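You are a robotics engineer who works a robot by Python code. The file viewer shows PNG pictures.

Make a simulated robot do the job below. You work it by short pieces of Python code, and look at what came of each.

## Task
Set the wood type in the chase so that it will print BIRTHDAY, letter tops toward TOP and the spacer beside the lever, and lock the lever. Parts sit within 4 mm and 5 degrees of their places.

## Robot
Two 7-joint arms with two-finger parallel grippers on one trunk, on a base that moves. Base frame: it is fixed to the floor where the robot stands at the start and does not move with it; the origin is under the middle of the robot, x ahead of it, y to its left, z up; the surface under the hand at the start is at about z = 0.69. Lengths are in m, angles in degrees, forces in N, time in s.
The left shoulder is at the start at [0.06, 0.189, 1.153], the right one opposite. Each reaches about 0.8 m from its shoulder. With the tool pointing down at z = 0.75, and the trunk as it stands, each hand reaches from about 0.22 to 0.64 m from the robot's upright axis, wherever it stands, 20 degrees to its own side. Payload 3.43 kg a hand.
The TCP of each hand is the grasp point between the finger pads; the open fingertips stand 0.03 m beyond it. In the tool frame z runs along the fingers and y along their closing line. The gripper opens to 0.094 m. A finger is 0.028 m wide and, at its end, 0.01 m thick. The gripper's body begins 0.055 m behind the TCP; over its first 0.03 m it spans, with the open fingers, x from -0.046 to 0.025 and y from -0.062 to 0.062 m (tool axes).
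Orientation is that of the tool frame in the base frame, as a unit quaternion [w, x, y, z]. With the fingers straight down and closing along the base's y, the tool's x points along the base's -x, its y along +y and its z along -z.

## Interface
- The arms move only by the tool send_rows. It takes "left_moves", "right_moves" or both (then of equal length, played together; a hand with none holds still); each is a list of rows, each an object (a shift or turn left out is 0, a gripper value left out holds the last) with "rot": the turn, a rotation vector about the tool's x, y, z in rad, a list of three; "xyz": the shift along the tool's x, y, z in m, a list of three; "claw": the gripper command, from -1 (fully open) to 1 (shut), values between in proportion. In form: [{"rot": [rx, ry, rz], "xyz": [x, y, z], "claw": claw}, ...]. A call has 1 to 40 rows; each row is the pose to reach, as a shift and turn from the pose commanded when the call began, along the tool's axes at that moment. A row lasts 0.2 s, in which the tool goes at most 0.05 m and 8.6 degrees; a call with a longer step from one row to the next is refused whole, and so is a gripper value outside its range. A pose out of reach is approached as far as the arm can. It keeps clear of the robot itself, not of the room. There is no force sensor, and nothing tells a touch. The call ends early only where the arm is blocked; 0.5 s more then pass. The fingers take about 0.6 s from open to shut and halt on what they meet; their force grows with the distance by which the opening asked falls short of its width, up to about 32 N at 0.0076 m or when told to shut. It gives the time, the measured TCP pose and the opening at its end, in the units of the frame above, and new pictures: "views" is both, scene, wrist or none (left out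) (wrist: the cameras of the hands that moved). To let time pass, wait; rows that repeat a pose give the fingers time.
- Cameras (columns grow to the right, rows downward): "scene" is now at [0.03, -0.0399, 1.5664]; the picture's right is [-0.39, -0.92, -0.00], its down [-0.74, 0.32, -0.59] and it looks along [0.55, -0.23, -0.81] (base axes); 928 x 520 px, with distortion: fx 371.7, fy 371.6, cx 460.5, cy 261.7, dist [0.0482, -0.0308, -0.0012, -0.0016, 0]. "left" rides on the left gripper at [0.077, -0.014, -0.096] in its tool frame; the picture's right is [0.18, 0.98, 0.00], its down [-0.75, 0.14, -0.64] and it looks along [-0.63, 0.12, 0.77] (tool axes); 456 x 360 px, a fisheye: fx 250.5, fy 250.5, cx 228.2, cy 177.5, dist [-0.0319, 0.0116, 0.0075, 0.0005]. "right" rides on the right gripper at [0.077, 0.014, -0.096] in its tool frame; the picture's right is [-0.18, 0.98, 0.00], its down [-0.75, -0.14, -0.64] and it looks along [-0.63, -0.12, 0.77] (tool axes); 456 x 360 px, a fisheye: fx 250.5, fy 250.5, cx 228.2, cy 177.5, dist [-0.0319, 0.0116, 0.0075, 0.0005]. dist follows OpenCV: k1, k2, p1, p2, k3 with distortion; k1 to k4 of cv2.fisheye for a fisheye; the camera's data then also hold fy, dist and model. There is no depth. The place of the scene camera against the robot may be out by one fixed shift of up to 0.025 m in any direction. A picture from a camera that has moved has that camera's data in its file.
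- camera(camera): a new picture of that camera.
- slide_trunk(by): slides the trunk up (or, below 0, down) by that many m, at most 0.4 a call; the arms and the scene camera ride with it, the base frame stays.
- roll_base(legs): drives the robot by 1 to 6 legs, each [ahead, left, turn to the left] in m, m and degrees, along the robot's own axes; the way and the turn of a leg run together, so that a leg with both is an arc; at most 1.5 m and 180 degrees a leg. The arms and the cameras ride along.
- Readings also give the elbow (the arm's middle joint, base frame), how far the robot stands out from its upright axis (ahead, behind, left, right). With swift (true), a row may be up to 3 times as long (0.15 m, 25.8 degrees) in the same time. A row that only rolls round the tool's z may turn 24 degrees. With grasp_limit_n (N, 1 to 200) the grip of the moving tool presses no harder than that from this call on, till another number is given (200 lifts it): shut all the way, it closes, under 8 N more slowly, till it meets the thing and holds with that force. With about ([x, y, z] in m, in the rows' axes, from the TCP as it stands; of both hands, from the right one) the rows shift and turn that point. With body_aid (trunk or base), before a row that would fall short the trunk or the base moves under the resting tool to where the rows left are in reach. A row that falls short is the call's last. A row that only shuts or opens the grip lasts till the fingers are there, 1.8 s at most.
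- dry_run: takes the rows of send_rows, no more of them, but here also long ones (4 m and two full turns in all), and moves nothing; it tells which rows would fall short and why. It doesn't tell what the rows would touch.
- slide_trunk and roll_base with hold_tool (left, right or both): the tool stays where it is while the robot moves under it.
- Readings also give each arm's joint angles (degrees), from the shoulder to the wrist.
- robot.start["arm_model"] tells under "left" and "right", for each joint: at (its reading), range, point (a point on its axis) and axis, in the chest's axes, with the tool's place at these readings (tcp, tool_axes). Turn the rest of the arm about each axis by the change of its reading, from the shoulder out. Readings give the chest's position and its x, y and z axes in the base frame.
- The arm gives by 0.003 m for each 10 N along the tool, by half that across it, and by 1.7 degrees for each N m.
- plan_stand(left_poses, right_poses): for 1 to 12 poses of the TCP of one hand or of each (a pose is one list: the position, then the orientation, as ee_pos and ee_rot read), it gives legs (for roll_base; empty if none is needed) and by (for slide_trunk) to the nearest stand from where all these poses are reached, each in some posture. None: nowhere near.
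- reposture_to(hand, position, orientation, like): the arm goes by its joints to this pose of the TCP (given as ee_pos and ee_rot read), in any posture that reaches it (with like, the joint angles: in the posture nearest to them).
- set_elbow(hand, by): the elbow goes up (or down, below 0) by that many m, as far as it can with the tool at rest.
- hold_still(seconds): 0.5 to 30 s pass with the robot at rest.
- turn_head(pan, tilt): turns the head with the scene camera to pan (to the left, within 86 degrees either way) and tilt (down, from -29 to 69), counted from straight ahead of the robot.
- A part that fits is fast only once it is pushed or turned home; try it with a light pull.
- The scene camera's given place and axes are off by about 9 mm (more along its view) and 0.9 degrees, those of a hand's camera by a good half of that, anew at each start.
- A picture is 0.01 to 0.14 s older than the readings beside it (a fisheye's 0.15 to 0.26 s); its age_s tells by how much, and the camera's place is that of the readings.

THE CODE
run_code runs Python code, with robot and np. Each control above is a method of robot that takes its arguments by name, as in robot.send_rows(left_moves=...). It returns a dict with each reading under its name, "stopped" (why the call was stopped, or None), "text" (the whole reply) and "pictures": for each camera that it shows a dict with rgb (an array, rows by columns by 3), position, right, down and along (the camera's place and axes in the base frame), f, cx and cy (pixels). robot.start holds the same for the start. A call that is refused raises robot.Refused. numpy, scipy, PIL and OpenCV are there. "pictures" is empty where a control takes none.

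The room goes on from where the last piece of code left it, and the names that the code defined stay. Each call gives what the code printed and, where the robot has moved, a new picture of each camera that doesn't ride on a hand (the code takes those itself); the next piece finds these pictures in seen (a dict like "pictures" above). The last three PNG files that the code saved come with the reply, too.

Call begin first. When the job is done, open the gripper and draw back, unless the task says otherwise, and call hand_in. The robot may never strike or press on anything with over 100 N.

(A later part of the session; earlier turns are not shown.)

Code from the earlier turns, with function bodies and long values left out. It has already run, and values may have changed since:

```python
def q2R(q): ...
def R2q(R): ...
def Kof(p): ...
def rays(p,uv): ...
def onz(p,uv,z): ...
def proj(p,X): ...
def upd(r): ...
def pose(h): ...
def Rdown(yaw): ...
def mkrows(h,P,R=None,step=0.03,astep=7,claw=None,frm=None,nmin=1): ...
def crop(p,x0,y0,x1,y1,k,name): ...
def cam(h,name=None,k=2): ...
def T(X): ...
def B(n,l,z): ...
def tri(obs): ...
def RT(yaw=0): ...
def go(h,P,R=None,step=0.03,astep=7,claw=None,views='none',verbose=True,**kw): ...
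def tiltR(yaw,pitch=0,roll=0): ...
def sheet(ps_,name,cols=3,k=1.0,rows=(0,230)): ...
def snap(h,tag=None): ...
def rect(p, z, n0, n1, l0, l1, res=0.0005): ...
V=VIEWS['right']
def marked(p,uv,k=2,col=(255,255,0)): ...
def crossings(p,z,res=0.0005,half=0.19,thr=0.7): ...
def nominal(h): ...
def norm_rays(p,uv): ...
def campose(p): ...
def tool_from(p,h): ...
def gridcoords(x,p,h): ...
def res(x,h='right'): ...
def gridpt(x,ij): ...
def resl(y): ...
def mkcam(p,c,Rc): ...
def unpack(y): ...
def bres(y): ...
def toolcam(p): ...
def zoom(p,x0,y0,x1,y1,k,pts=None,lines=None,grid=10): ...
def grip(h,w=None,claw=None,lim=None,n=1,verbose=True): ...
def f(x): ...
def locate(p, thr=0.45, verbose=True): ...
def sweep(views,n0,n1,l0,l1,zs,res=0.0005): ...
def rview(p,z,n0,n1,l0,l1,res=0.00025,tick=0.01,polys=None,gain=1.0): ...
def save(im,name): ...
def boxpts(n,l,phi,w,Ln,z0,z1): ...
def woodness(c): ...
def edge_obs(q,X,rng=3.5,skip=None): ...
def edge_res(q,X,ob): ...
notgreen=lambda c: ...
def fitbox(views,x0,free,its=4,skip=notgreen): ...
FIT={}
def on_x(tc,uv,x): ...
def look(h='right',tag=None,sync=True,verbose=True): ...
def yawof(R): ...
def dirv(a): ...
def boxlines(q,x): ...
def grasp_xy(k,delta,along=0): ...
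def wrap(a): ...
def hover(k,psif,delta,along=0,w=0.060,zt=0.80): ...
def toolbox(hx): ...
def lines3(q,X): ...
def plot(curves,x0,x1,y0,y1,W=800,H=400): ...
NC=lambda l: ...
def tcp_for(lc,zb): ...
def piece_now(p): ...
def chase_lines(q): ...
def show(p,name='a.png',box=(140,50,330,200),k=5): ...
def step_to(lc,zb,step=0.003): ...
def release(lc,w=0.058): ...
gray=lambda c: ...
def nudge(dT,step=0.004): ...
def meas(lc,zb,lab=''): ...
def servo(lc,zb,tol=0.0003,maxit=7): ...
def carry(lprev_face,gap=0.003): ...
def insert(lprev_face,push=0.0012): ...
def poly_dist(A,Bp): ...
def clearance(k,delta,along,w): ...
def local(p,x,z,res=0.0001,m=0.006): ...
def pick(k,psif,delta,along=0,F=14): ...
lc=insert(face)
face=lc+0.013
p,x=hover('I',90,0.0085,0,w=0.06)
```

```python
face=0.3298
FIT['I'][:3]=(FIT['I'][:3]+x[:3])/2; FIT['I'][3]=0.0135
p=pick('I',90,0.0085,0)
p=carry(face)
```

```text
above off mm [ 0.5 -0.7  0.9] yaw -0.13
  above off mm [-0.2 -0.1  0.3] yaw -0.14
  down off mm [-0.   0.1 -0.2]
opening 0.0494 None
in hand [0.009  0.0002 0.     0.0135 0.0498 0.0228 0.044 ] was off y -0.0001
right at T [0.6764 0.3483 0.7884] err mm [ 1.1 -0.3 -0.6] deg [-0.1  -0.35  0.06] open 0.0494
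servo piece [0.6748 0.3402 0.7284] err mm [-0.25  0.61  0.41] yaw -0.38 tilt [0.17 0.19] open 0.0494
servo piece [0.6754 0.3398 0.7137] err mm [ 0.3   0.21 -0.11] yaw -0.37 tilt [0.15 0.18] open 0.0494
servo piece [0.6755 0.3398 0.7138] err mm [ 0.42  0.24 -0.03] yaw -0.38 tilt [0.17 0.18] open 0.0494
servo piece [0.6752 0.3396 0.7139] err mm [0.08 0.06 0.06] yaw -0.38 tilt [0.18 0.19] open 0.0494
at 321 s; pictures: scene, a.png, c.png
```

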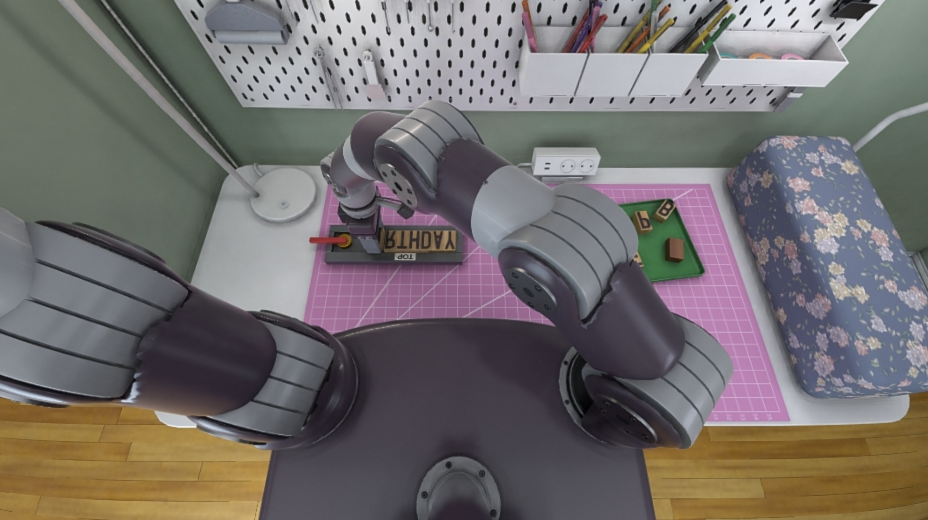

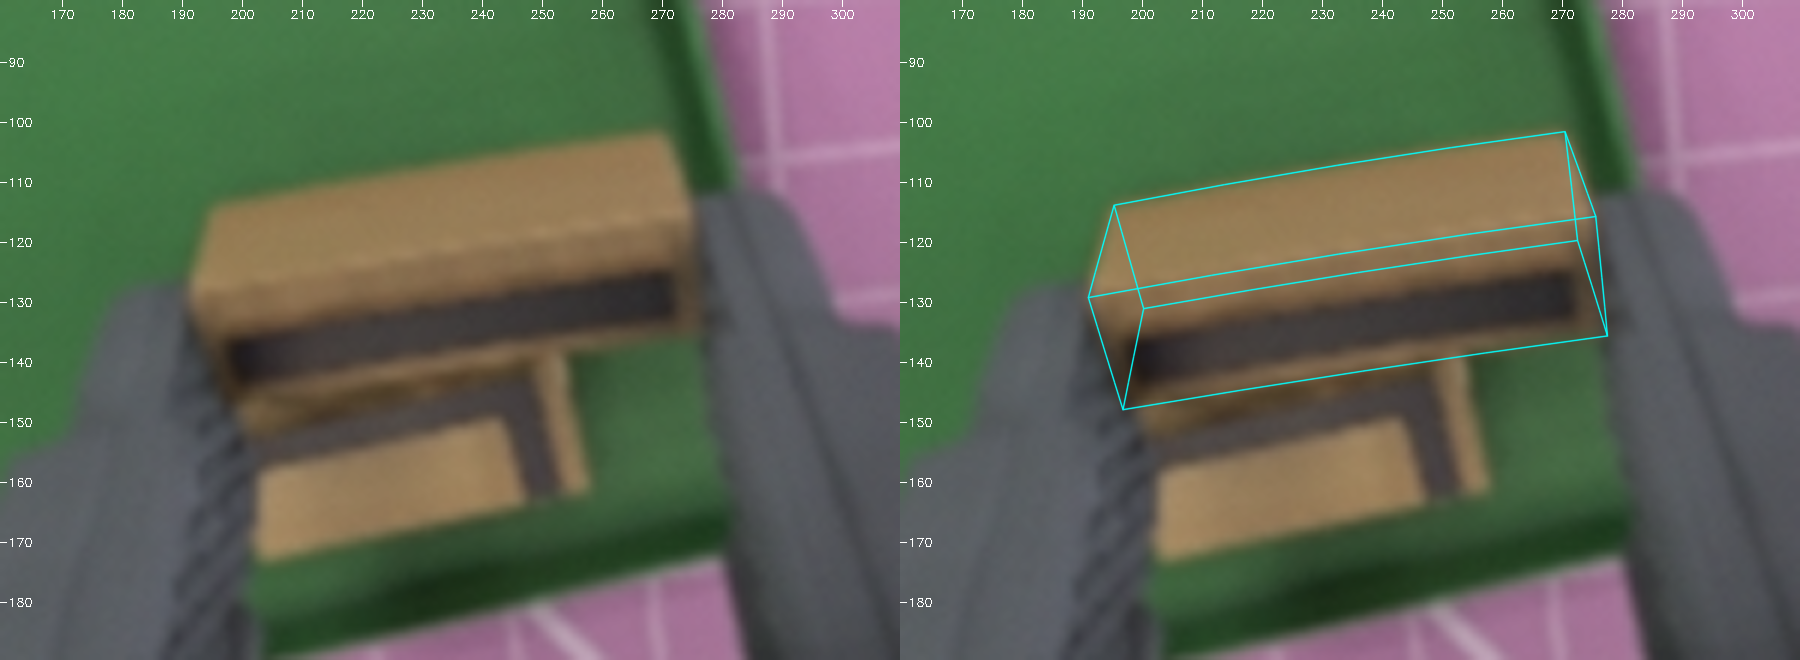

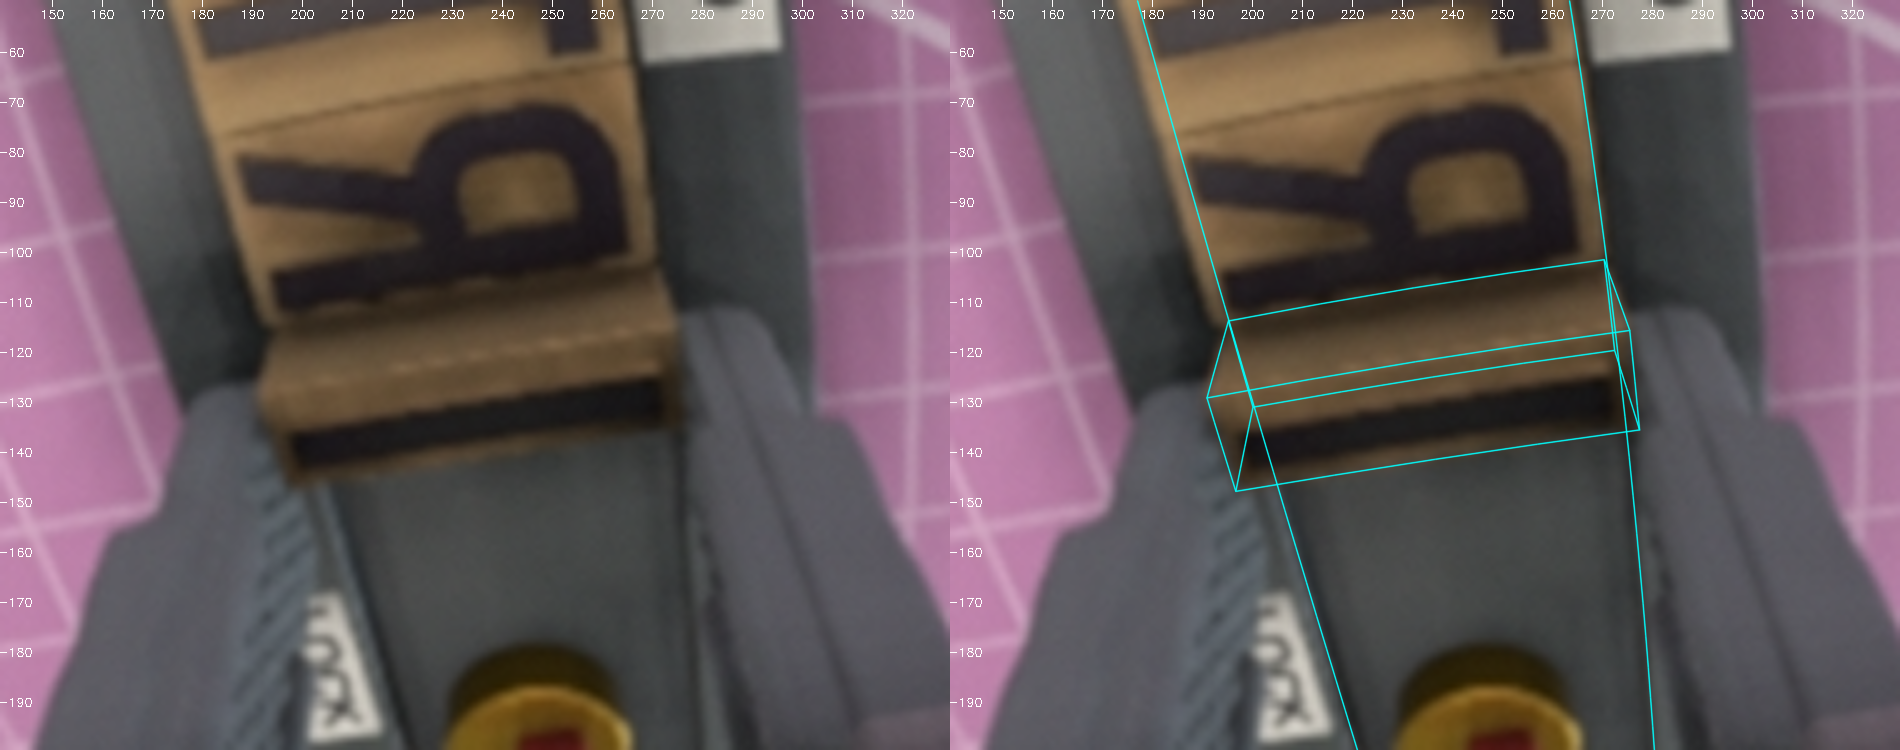

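```python
lc=insert(face,push=0.0008)
p=release(lc); face=lc+0.00675; print('face',face)
go('right',B(0.69,-0.12,0.80),RT(60),step=0.035)
p,x=hover('B',90,0.003,0,w=0.058)
```

```text
enter piece [0.6749 0.3399 0.7086] err mm [-0.19  0.35 -0.19] yaw -0.36 tilt [0.25 0.2 ] open 0.0494
in piece [0.6749 0.3395 0.7021] err mm [-0.15 -0.07  0.26] yaw -0.36 tilt [0.22 0.18] open 0.0494
slide piece [0.6749 0.3369 0.7022] err mm [-0.14  0.33  0.35] yaw -0.36 tilt [0.24 0.31] open 0.0494
down piece [0.6749 0.337  0.7005] err mm [-0.15  0.41  0.6 ] yaw -0.35 tilt [0.23 0.24] open 0.0494
face 0.3437056131392636
right at T [ 0.6919 -0.1194  0.8006] err mm [1.9 0.6 0.6] deg [0.5  0.13 0.24] open 0.058
right at T [ 0.7633 -0.3074  0.7999] err mm [ 1.4  2.3 -0.1] deg [0.   0.   0.35] open 0.058
right at T [ 0.7644 -0.3086  0.7649] err mm [ 2.5  1.1 -0.1] deg [0.   0.   0.35] open 0.058
located [ 0.7638 -0.3092  0.764 ] corr [-0.3 -0.3 -0.6] n 22 res 0.13
  yaw 49.86 tilt [-0.06 -0.04] open 0.058
refit [-0.1  0.2] 0.29 38 0.1
at 336 s; pictures: scene, b.png, c.png, a.png
```

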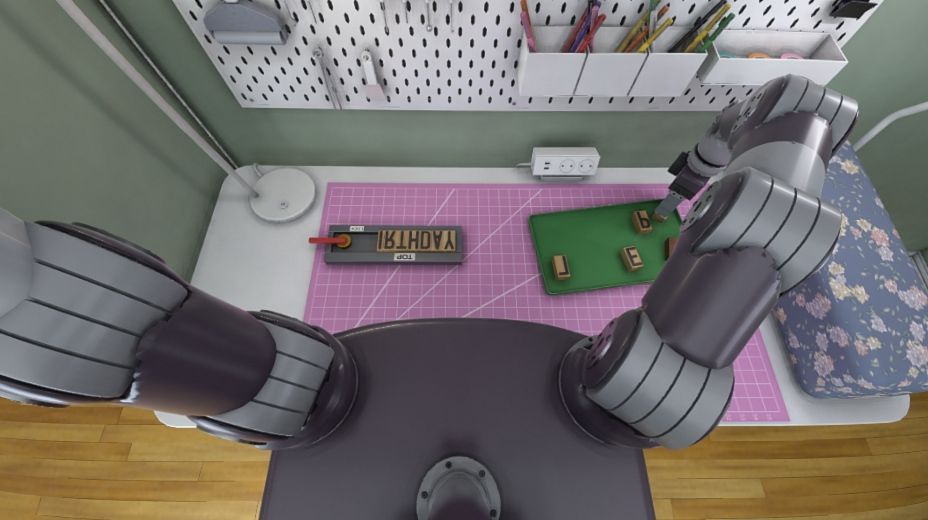

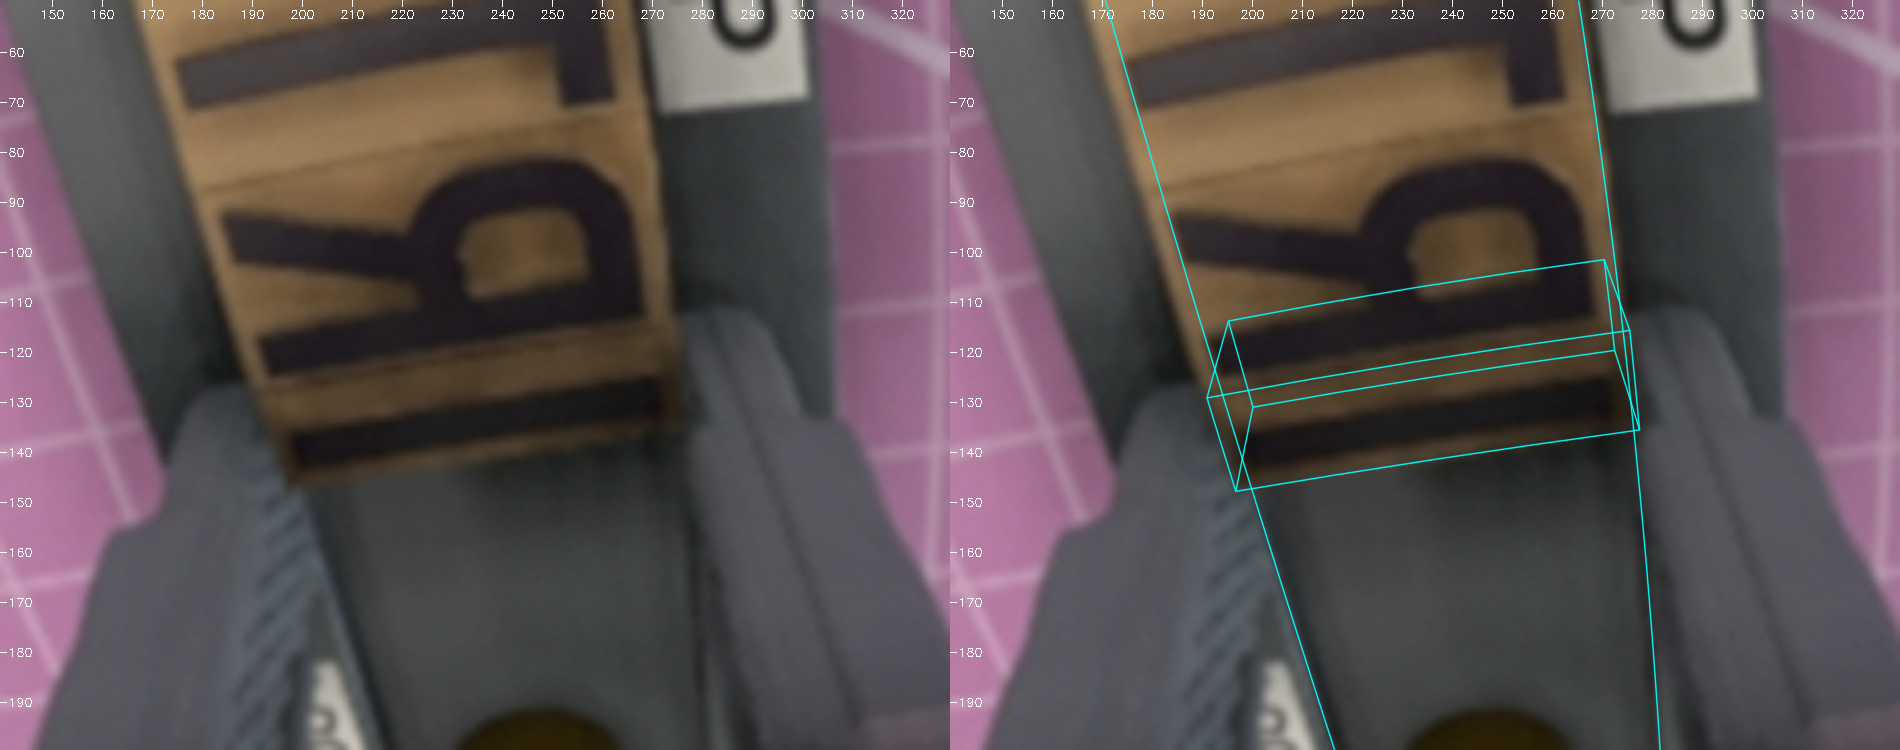

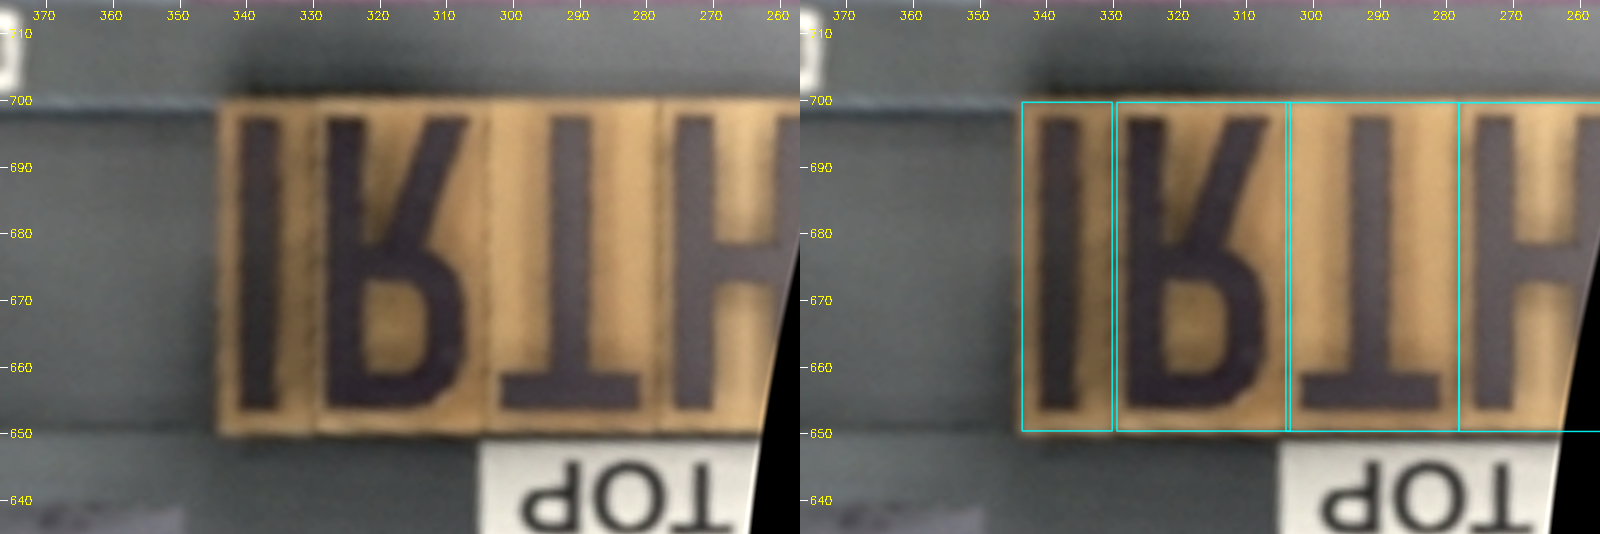

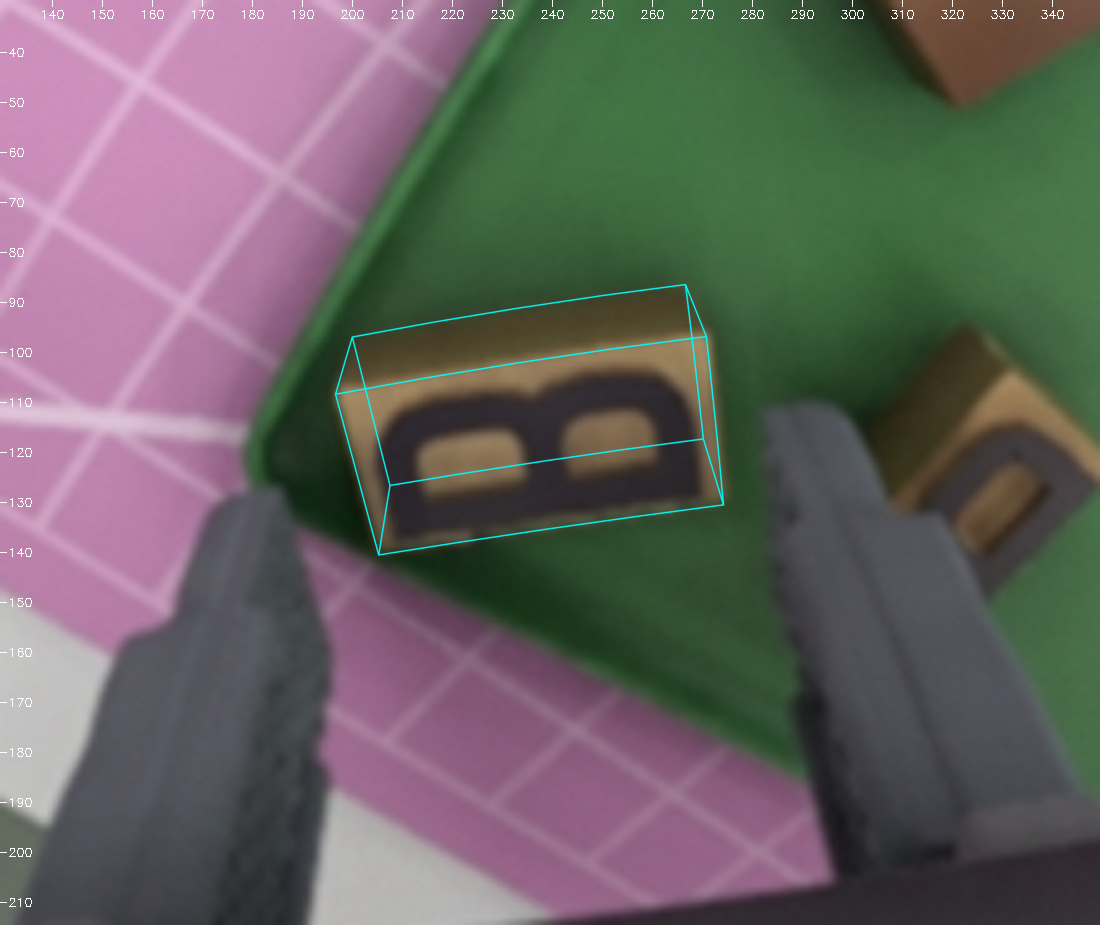

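```python
face=0.3438
FIT['B'][:3]=(FIT['B'][:3]+x[:3])/2; FIT['B'][3]=0.026
p=pick('B',90,0.003,0)
go('right',B(0.69,-0.10,0.79),RT(65))
p=carry(face)
```

```text
above off mm [ 0.2 -0.7  0.5] yaw -0.14
  above off mm [ 0.1  0.2 -0.5] yaw -0.14
  down off mm [-0.1 -0.   0.3]
opening 0.0491 None
in hand [0.0025 0.0002 0.     0.026  0.0498 0.023  0.0442] was off y -0.0003
right at T [ 0.6925 -0.0989  0.7906] err mm [2.5 1.1 0.6] deg [ 0.16 -0.17 -0.33] open 0.0491
right at T [0.6772 0.3636 0.7907] err mm [1.9 1.4 1.5] deg [0.22 0.13 0.06] open 0.0491
servo piece [0.6751 0.3598 0.7278] err mm [-0.01 -0.04 -0.16] yaw -0.02 tilt [0.31 0.11] open 0.0491
servo piece [0.6753 0.359  0.7136] err mm [ 0.19 -0.8  -0.21] yaw -0.03 tilt [0.32 0.1 ] open 0.0491
at 353 s; pictures: scene, a.png, c.png
```

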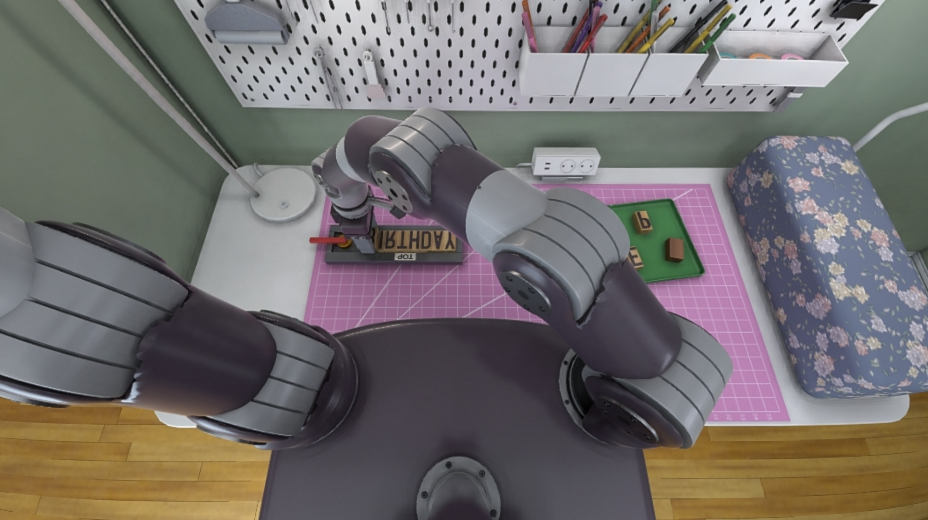

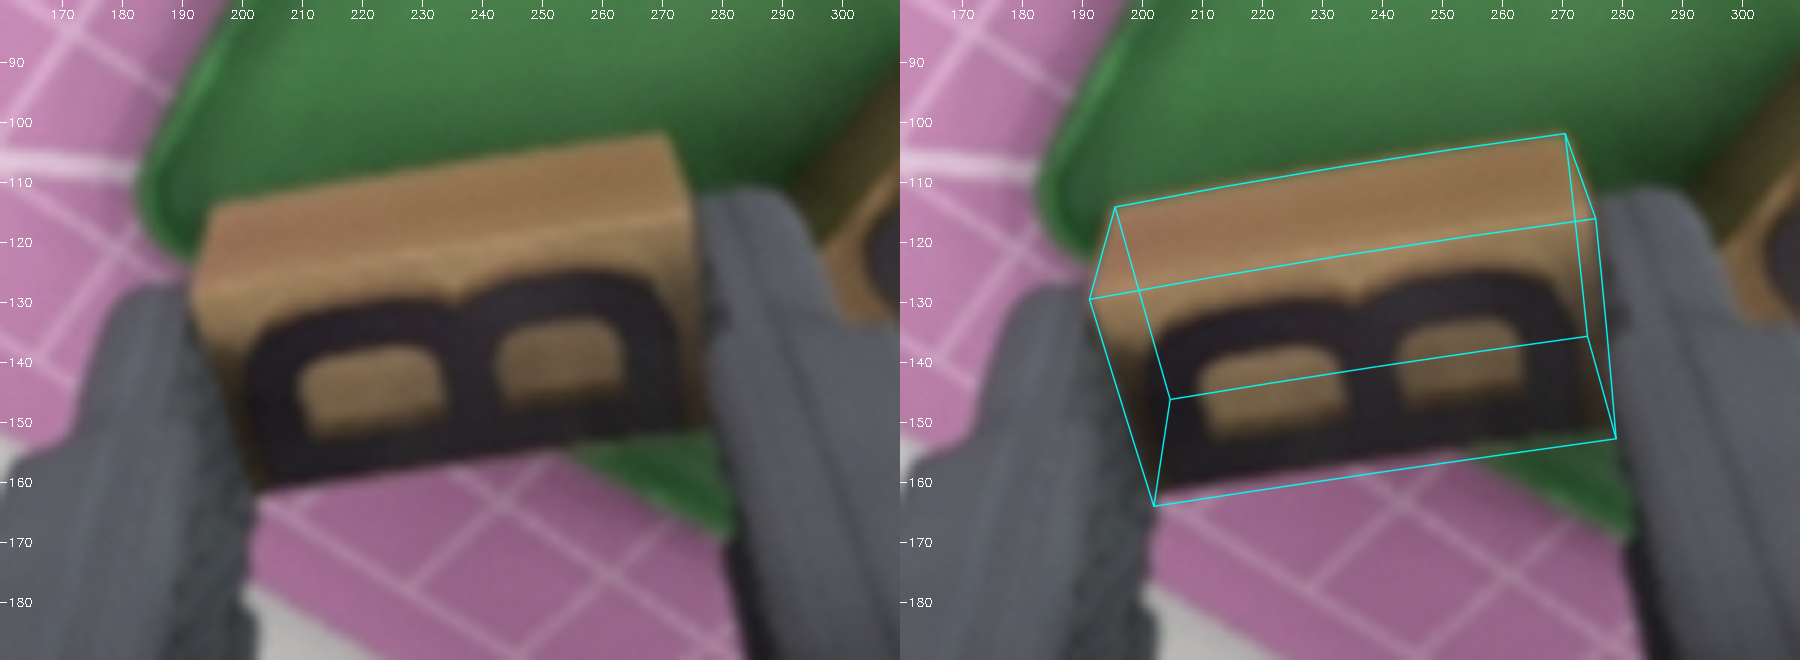

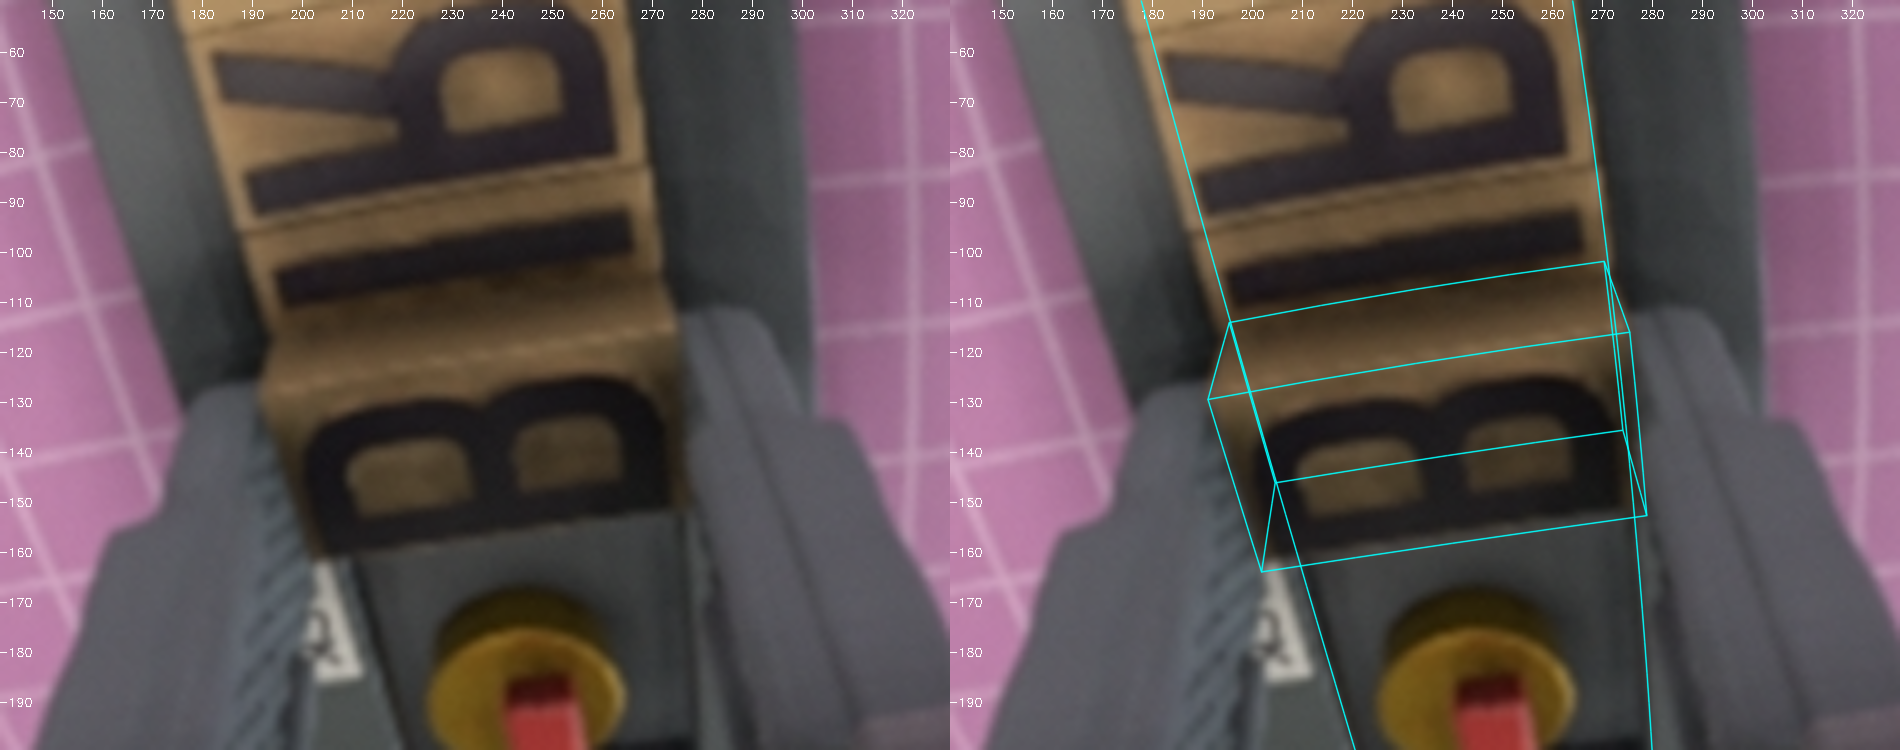

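```python
lc=insert(face,push=0.0015)
p=release(lc); face=lc+0.013; print('face',face)
save(rview(p,0.721,0.635,0.715,0.31,0.45,res=0.00015,gain=1.4),'b.png')
FIT['S'][2]=167.5; FIT['S'][6]=0.7156
go('right',B(0.67,0.05,0.80),RT(0),step=0.035)
p,x=hover('S',-90,0.002,0,w=0.06)
```

```text
enter piece [0.6756 0.3597 0.7082] err mm [ 0.51 -0.1  -0.58] yaw -0.03 tilt [0.32 0.1 ] open 0.0491
in piece [0.6758 0.3591 0.702 ] err mm [ 0.7  -0.74  0.24] yaw -0.03 tilt [0.25 0.06] open 0.0491
slide piece [0.6758 0.3567 0.7027] err mm [ 0.68 -0.12  0.91] yaw -0.05 tilt [0.37 0.28] open 0.0491
down piece [0.6754 0.357  0.7001] err mm [0.28 0.16 0.22] yaw -0.01 tilt [0.3  0.11] open 0.0491
face 0.3699642106224908
right at T [0.6688 0.0513 0.8007] err mm [-1.2  1.3  0.7] deg [ 0.11  0.02 -0.08] open 0.0584
right at T [ 0.6582 -0.3099  0.802 ] err mm [-2.2  0.6  2. ] deg [-0.11  0.4  -0.11] open 0.0602
right at T [ 0.6598 -0.3109  0.7645] err mm [-0.6 -0.5 -0.5] deg [-0.07 -0.09 -0.11] open 0.0602
located [ 0.6589 -0.311   0.7647] corr [-0.9  0.1 -0.5] n 58 res 0.13
  yaw -102.66 tilt [-0.02 -0.02] open 0.0602
refit [0.3 0.5] -0.31 76 0.14
at 369 s; pictures: scene, c.png, b.png, a.png
```

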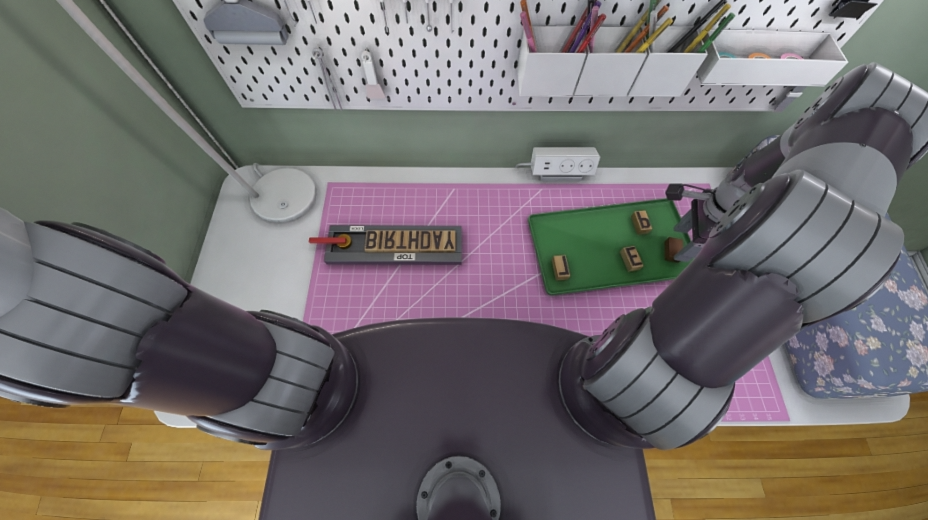

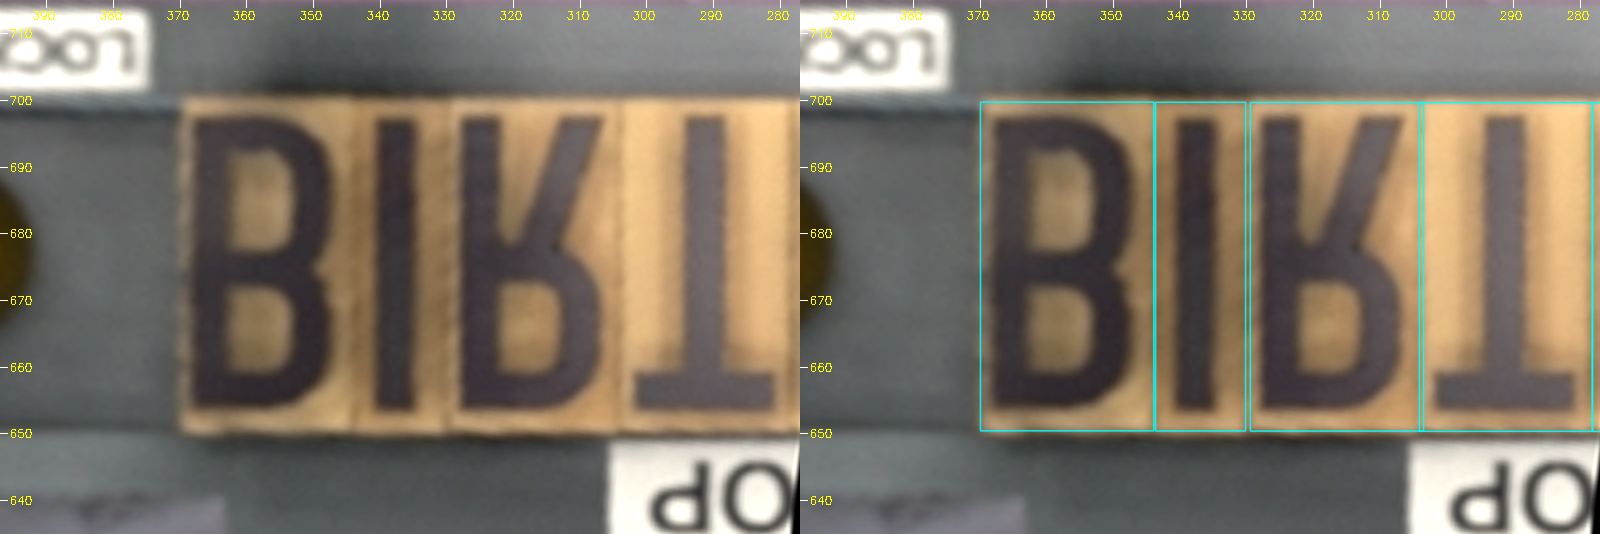

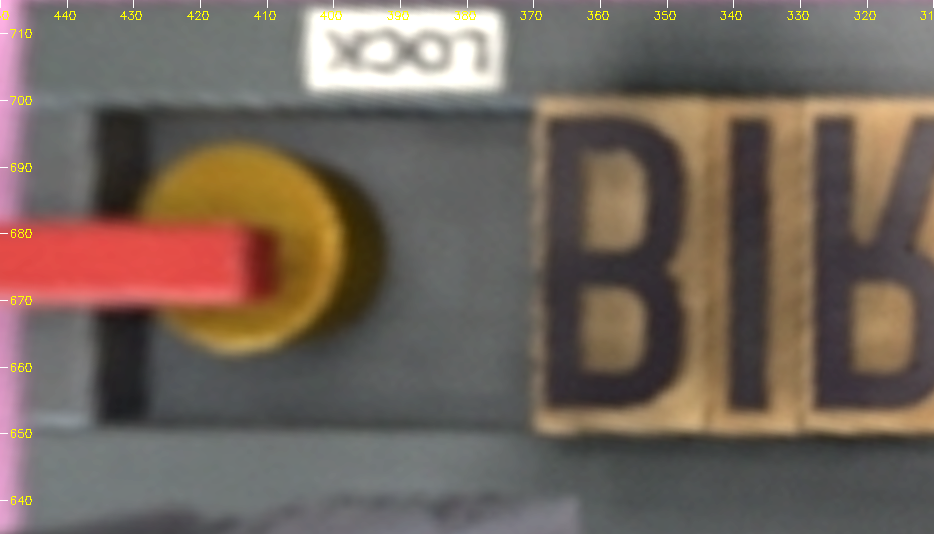

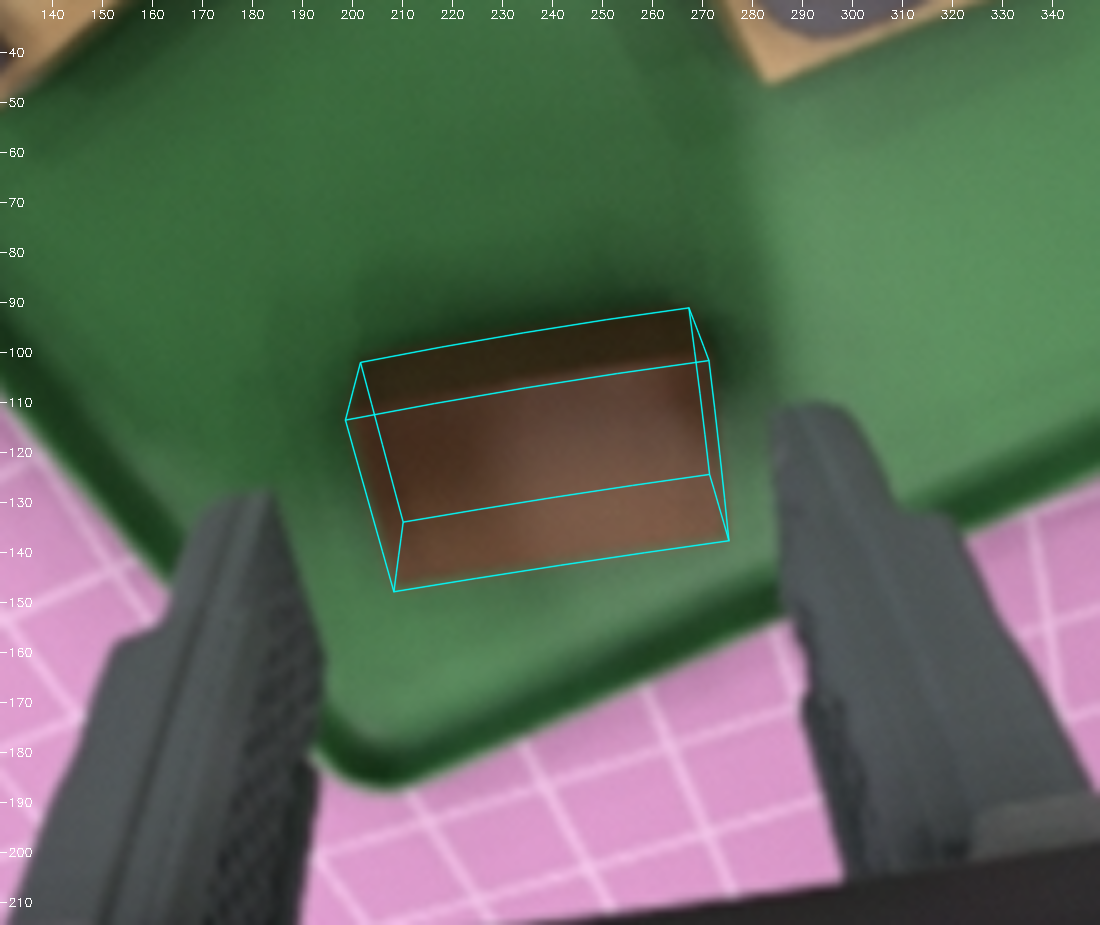

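```python
face=0.3699
xs,nn,e=fitbox(V[:10]+[p],FIT['S'],[0,1,2,3,4,6]); print(xs.round(4),nn,e)
FIT['S'][:3]=(FIT['S'][:3]+x[:3])/2
ZG=0.7388
p=pick('S',-90,0.002,0)
p=carry(face,gap=0.0028)
```

```text
[ 6.600000e-01 -3.122000e-01  1.673464e+02  2.920000e-02  4.940000e-02
  6.950000e-01  7.153000e-01] 358 0.16433476147370832
  above off mm [-0.6  0.   0.4] yaw -0.02
  above off mm [-0.6  0.   0.5] yaw -0.02
  above off mm [ 0.  -0.1 -0.3] yaw -0.01
  down off mm [ 0.1 -0.3  1.1]
opening 0.0491 None
in hand [-0.0015  0.0002  0.      0.0288  0.0498  0.0227  0.0439] was off y -0.0004
right at T [0.6746 0.3893 0.7887] err mm [-0.4  0.6 -0.2] deg [ 0.22  0.13 -0.2 ] open 0.0491
servo piece [0.6748 0.3869 0.728 ] err mm [-0.3  -0.2   0.01] yaw 0.29 tilt [ 0.27 -0.13] open 0.0491
servo piece [0.6755 0.3867 0.7147] err mm [ 0.36 -0.44  0.85] yaw 0.29 tilt [ 0.27 -0.12] open 0.0491
servo piece [0.6752 0.3875 0.7136] err mm [ 0.03  0.4  -0.19] yaw 0.29 tilt [ 0.27 -0.13] open 0.0491
at 386 s; pictures: scene, a.png, c.png
```

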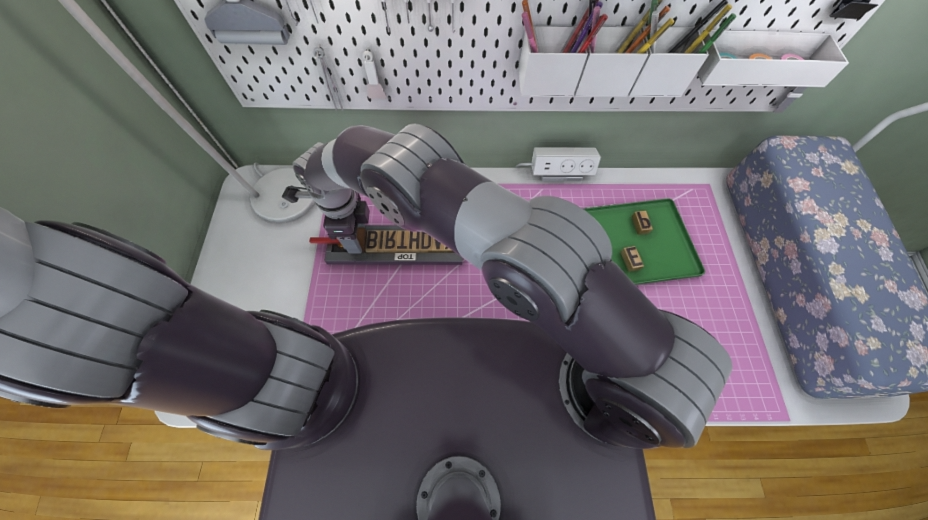

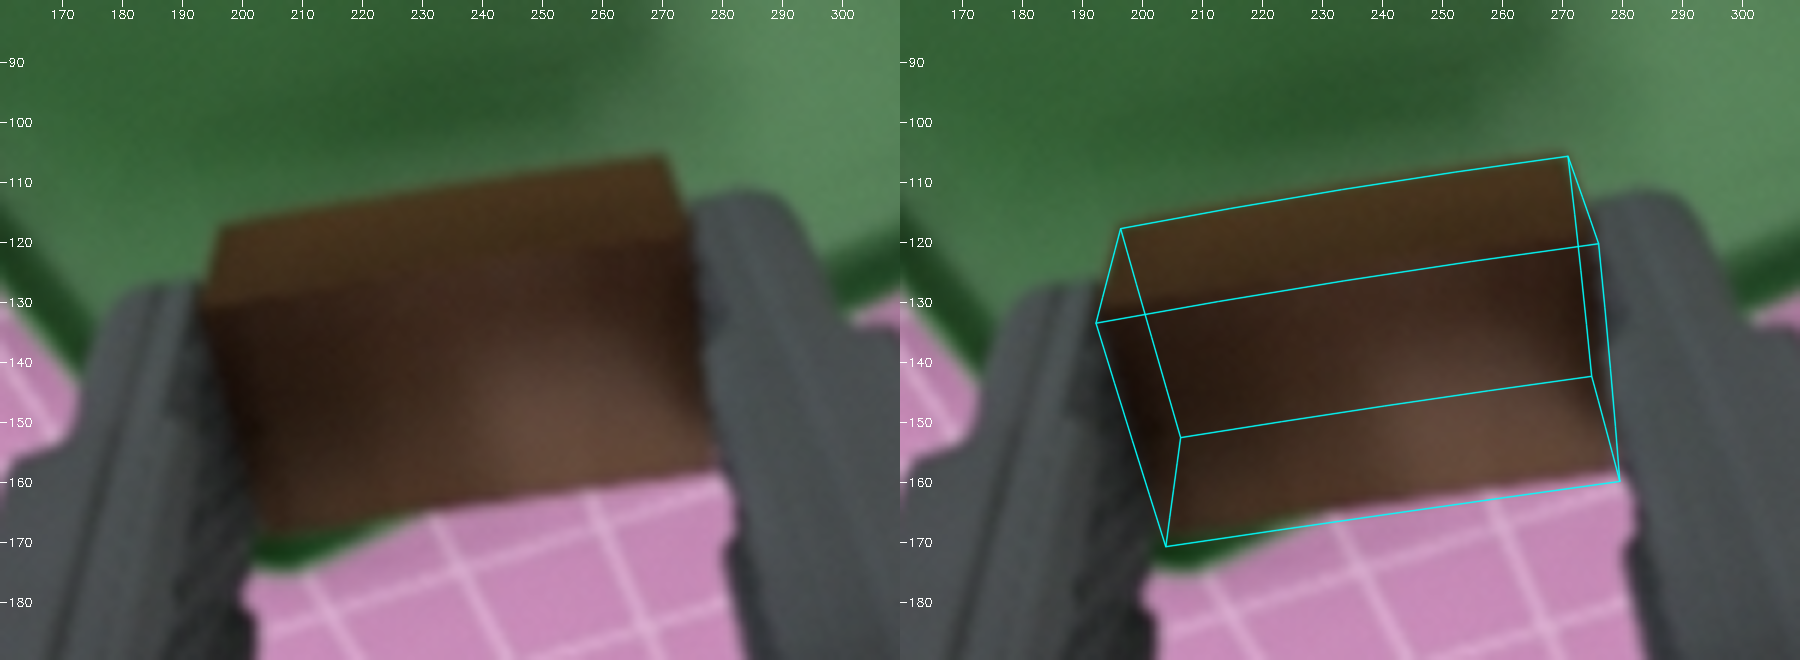

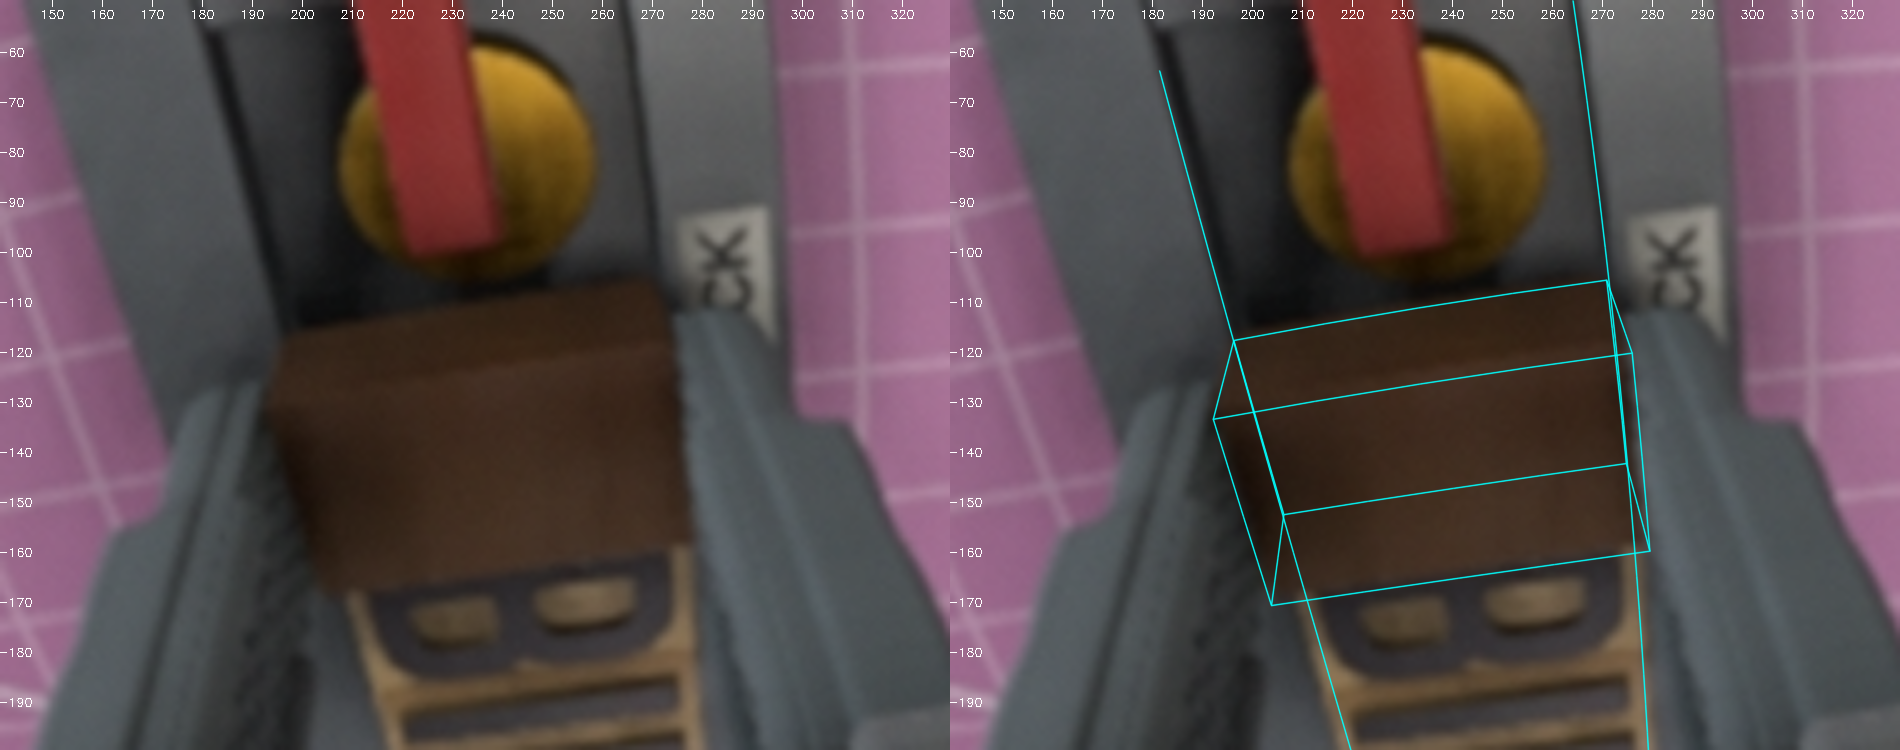

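```python
lc=insert(face,push=0.001)
p=release(lc); print('face',lc+0.0144)
save(rview(p,0.720,0.635,0.715,0.33,0.47,res=0.00015,gain=1.4),'c.png')
go('right',B(0.66,0.25,0.82),RT(-60))
go('right',B(0.55,-0.05,0.86),RT(0))
```

```text
enter piece [0.6754 0.3875 0.7084] err mm [ 0.26  0.39 -0.43] yaw 0.25 tilt [ 0.36 -0.08] open 0.0491
in piece [0.6754 0.3869 0.7021] err mm [ 0.27 -0.19  0.34] yaw 0.26 tilt [ 0.32 -0.1 ] open 0.0491
slide piece [0.6754 0.3841 0.7019] err mm [ 0.27 -0.17  0.14] yaw 0.25 tilt [0.32 0.01] open 0.0491
down piece [0.6754 0.3841 0.7003] err mm [ 0.25 -0.15  0.35] yaw 0.24 tilt [ 0.31 -0.06] open 0.0491
face 0.3985456266002262
right at T [0.6604 0.2512 0.8217] err mm [0.4 1.2 1.7] deg [0.   0.   0.36] open 0.0585
right at T [ 0.5512 -0.0504  0.8616] err mm [ 1.2 -0.4  1.6] deg [0.   0.   0.04] open 0.0585
at 399 s; pictures: scene, b.png, c.png
```

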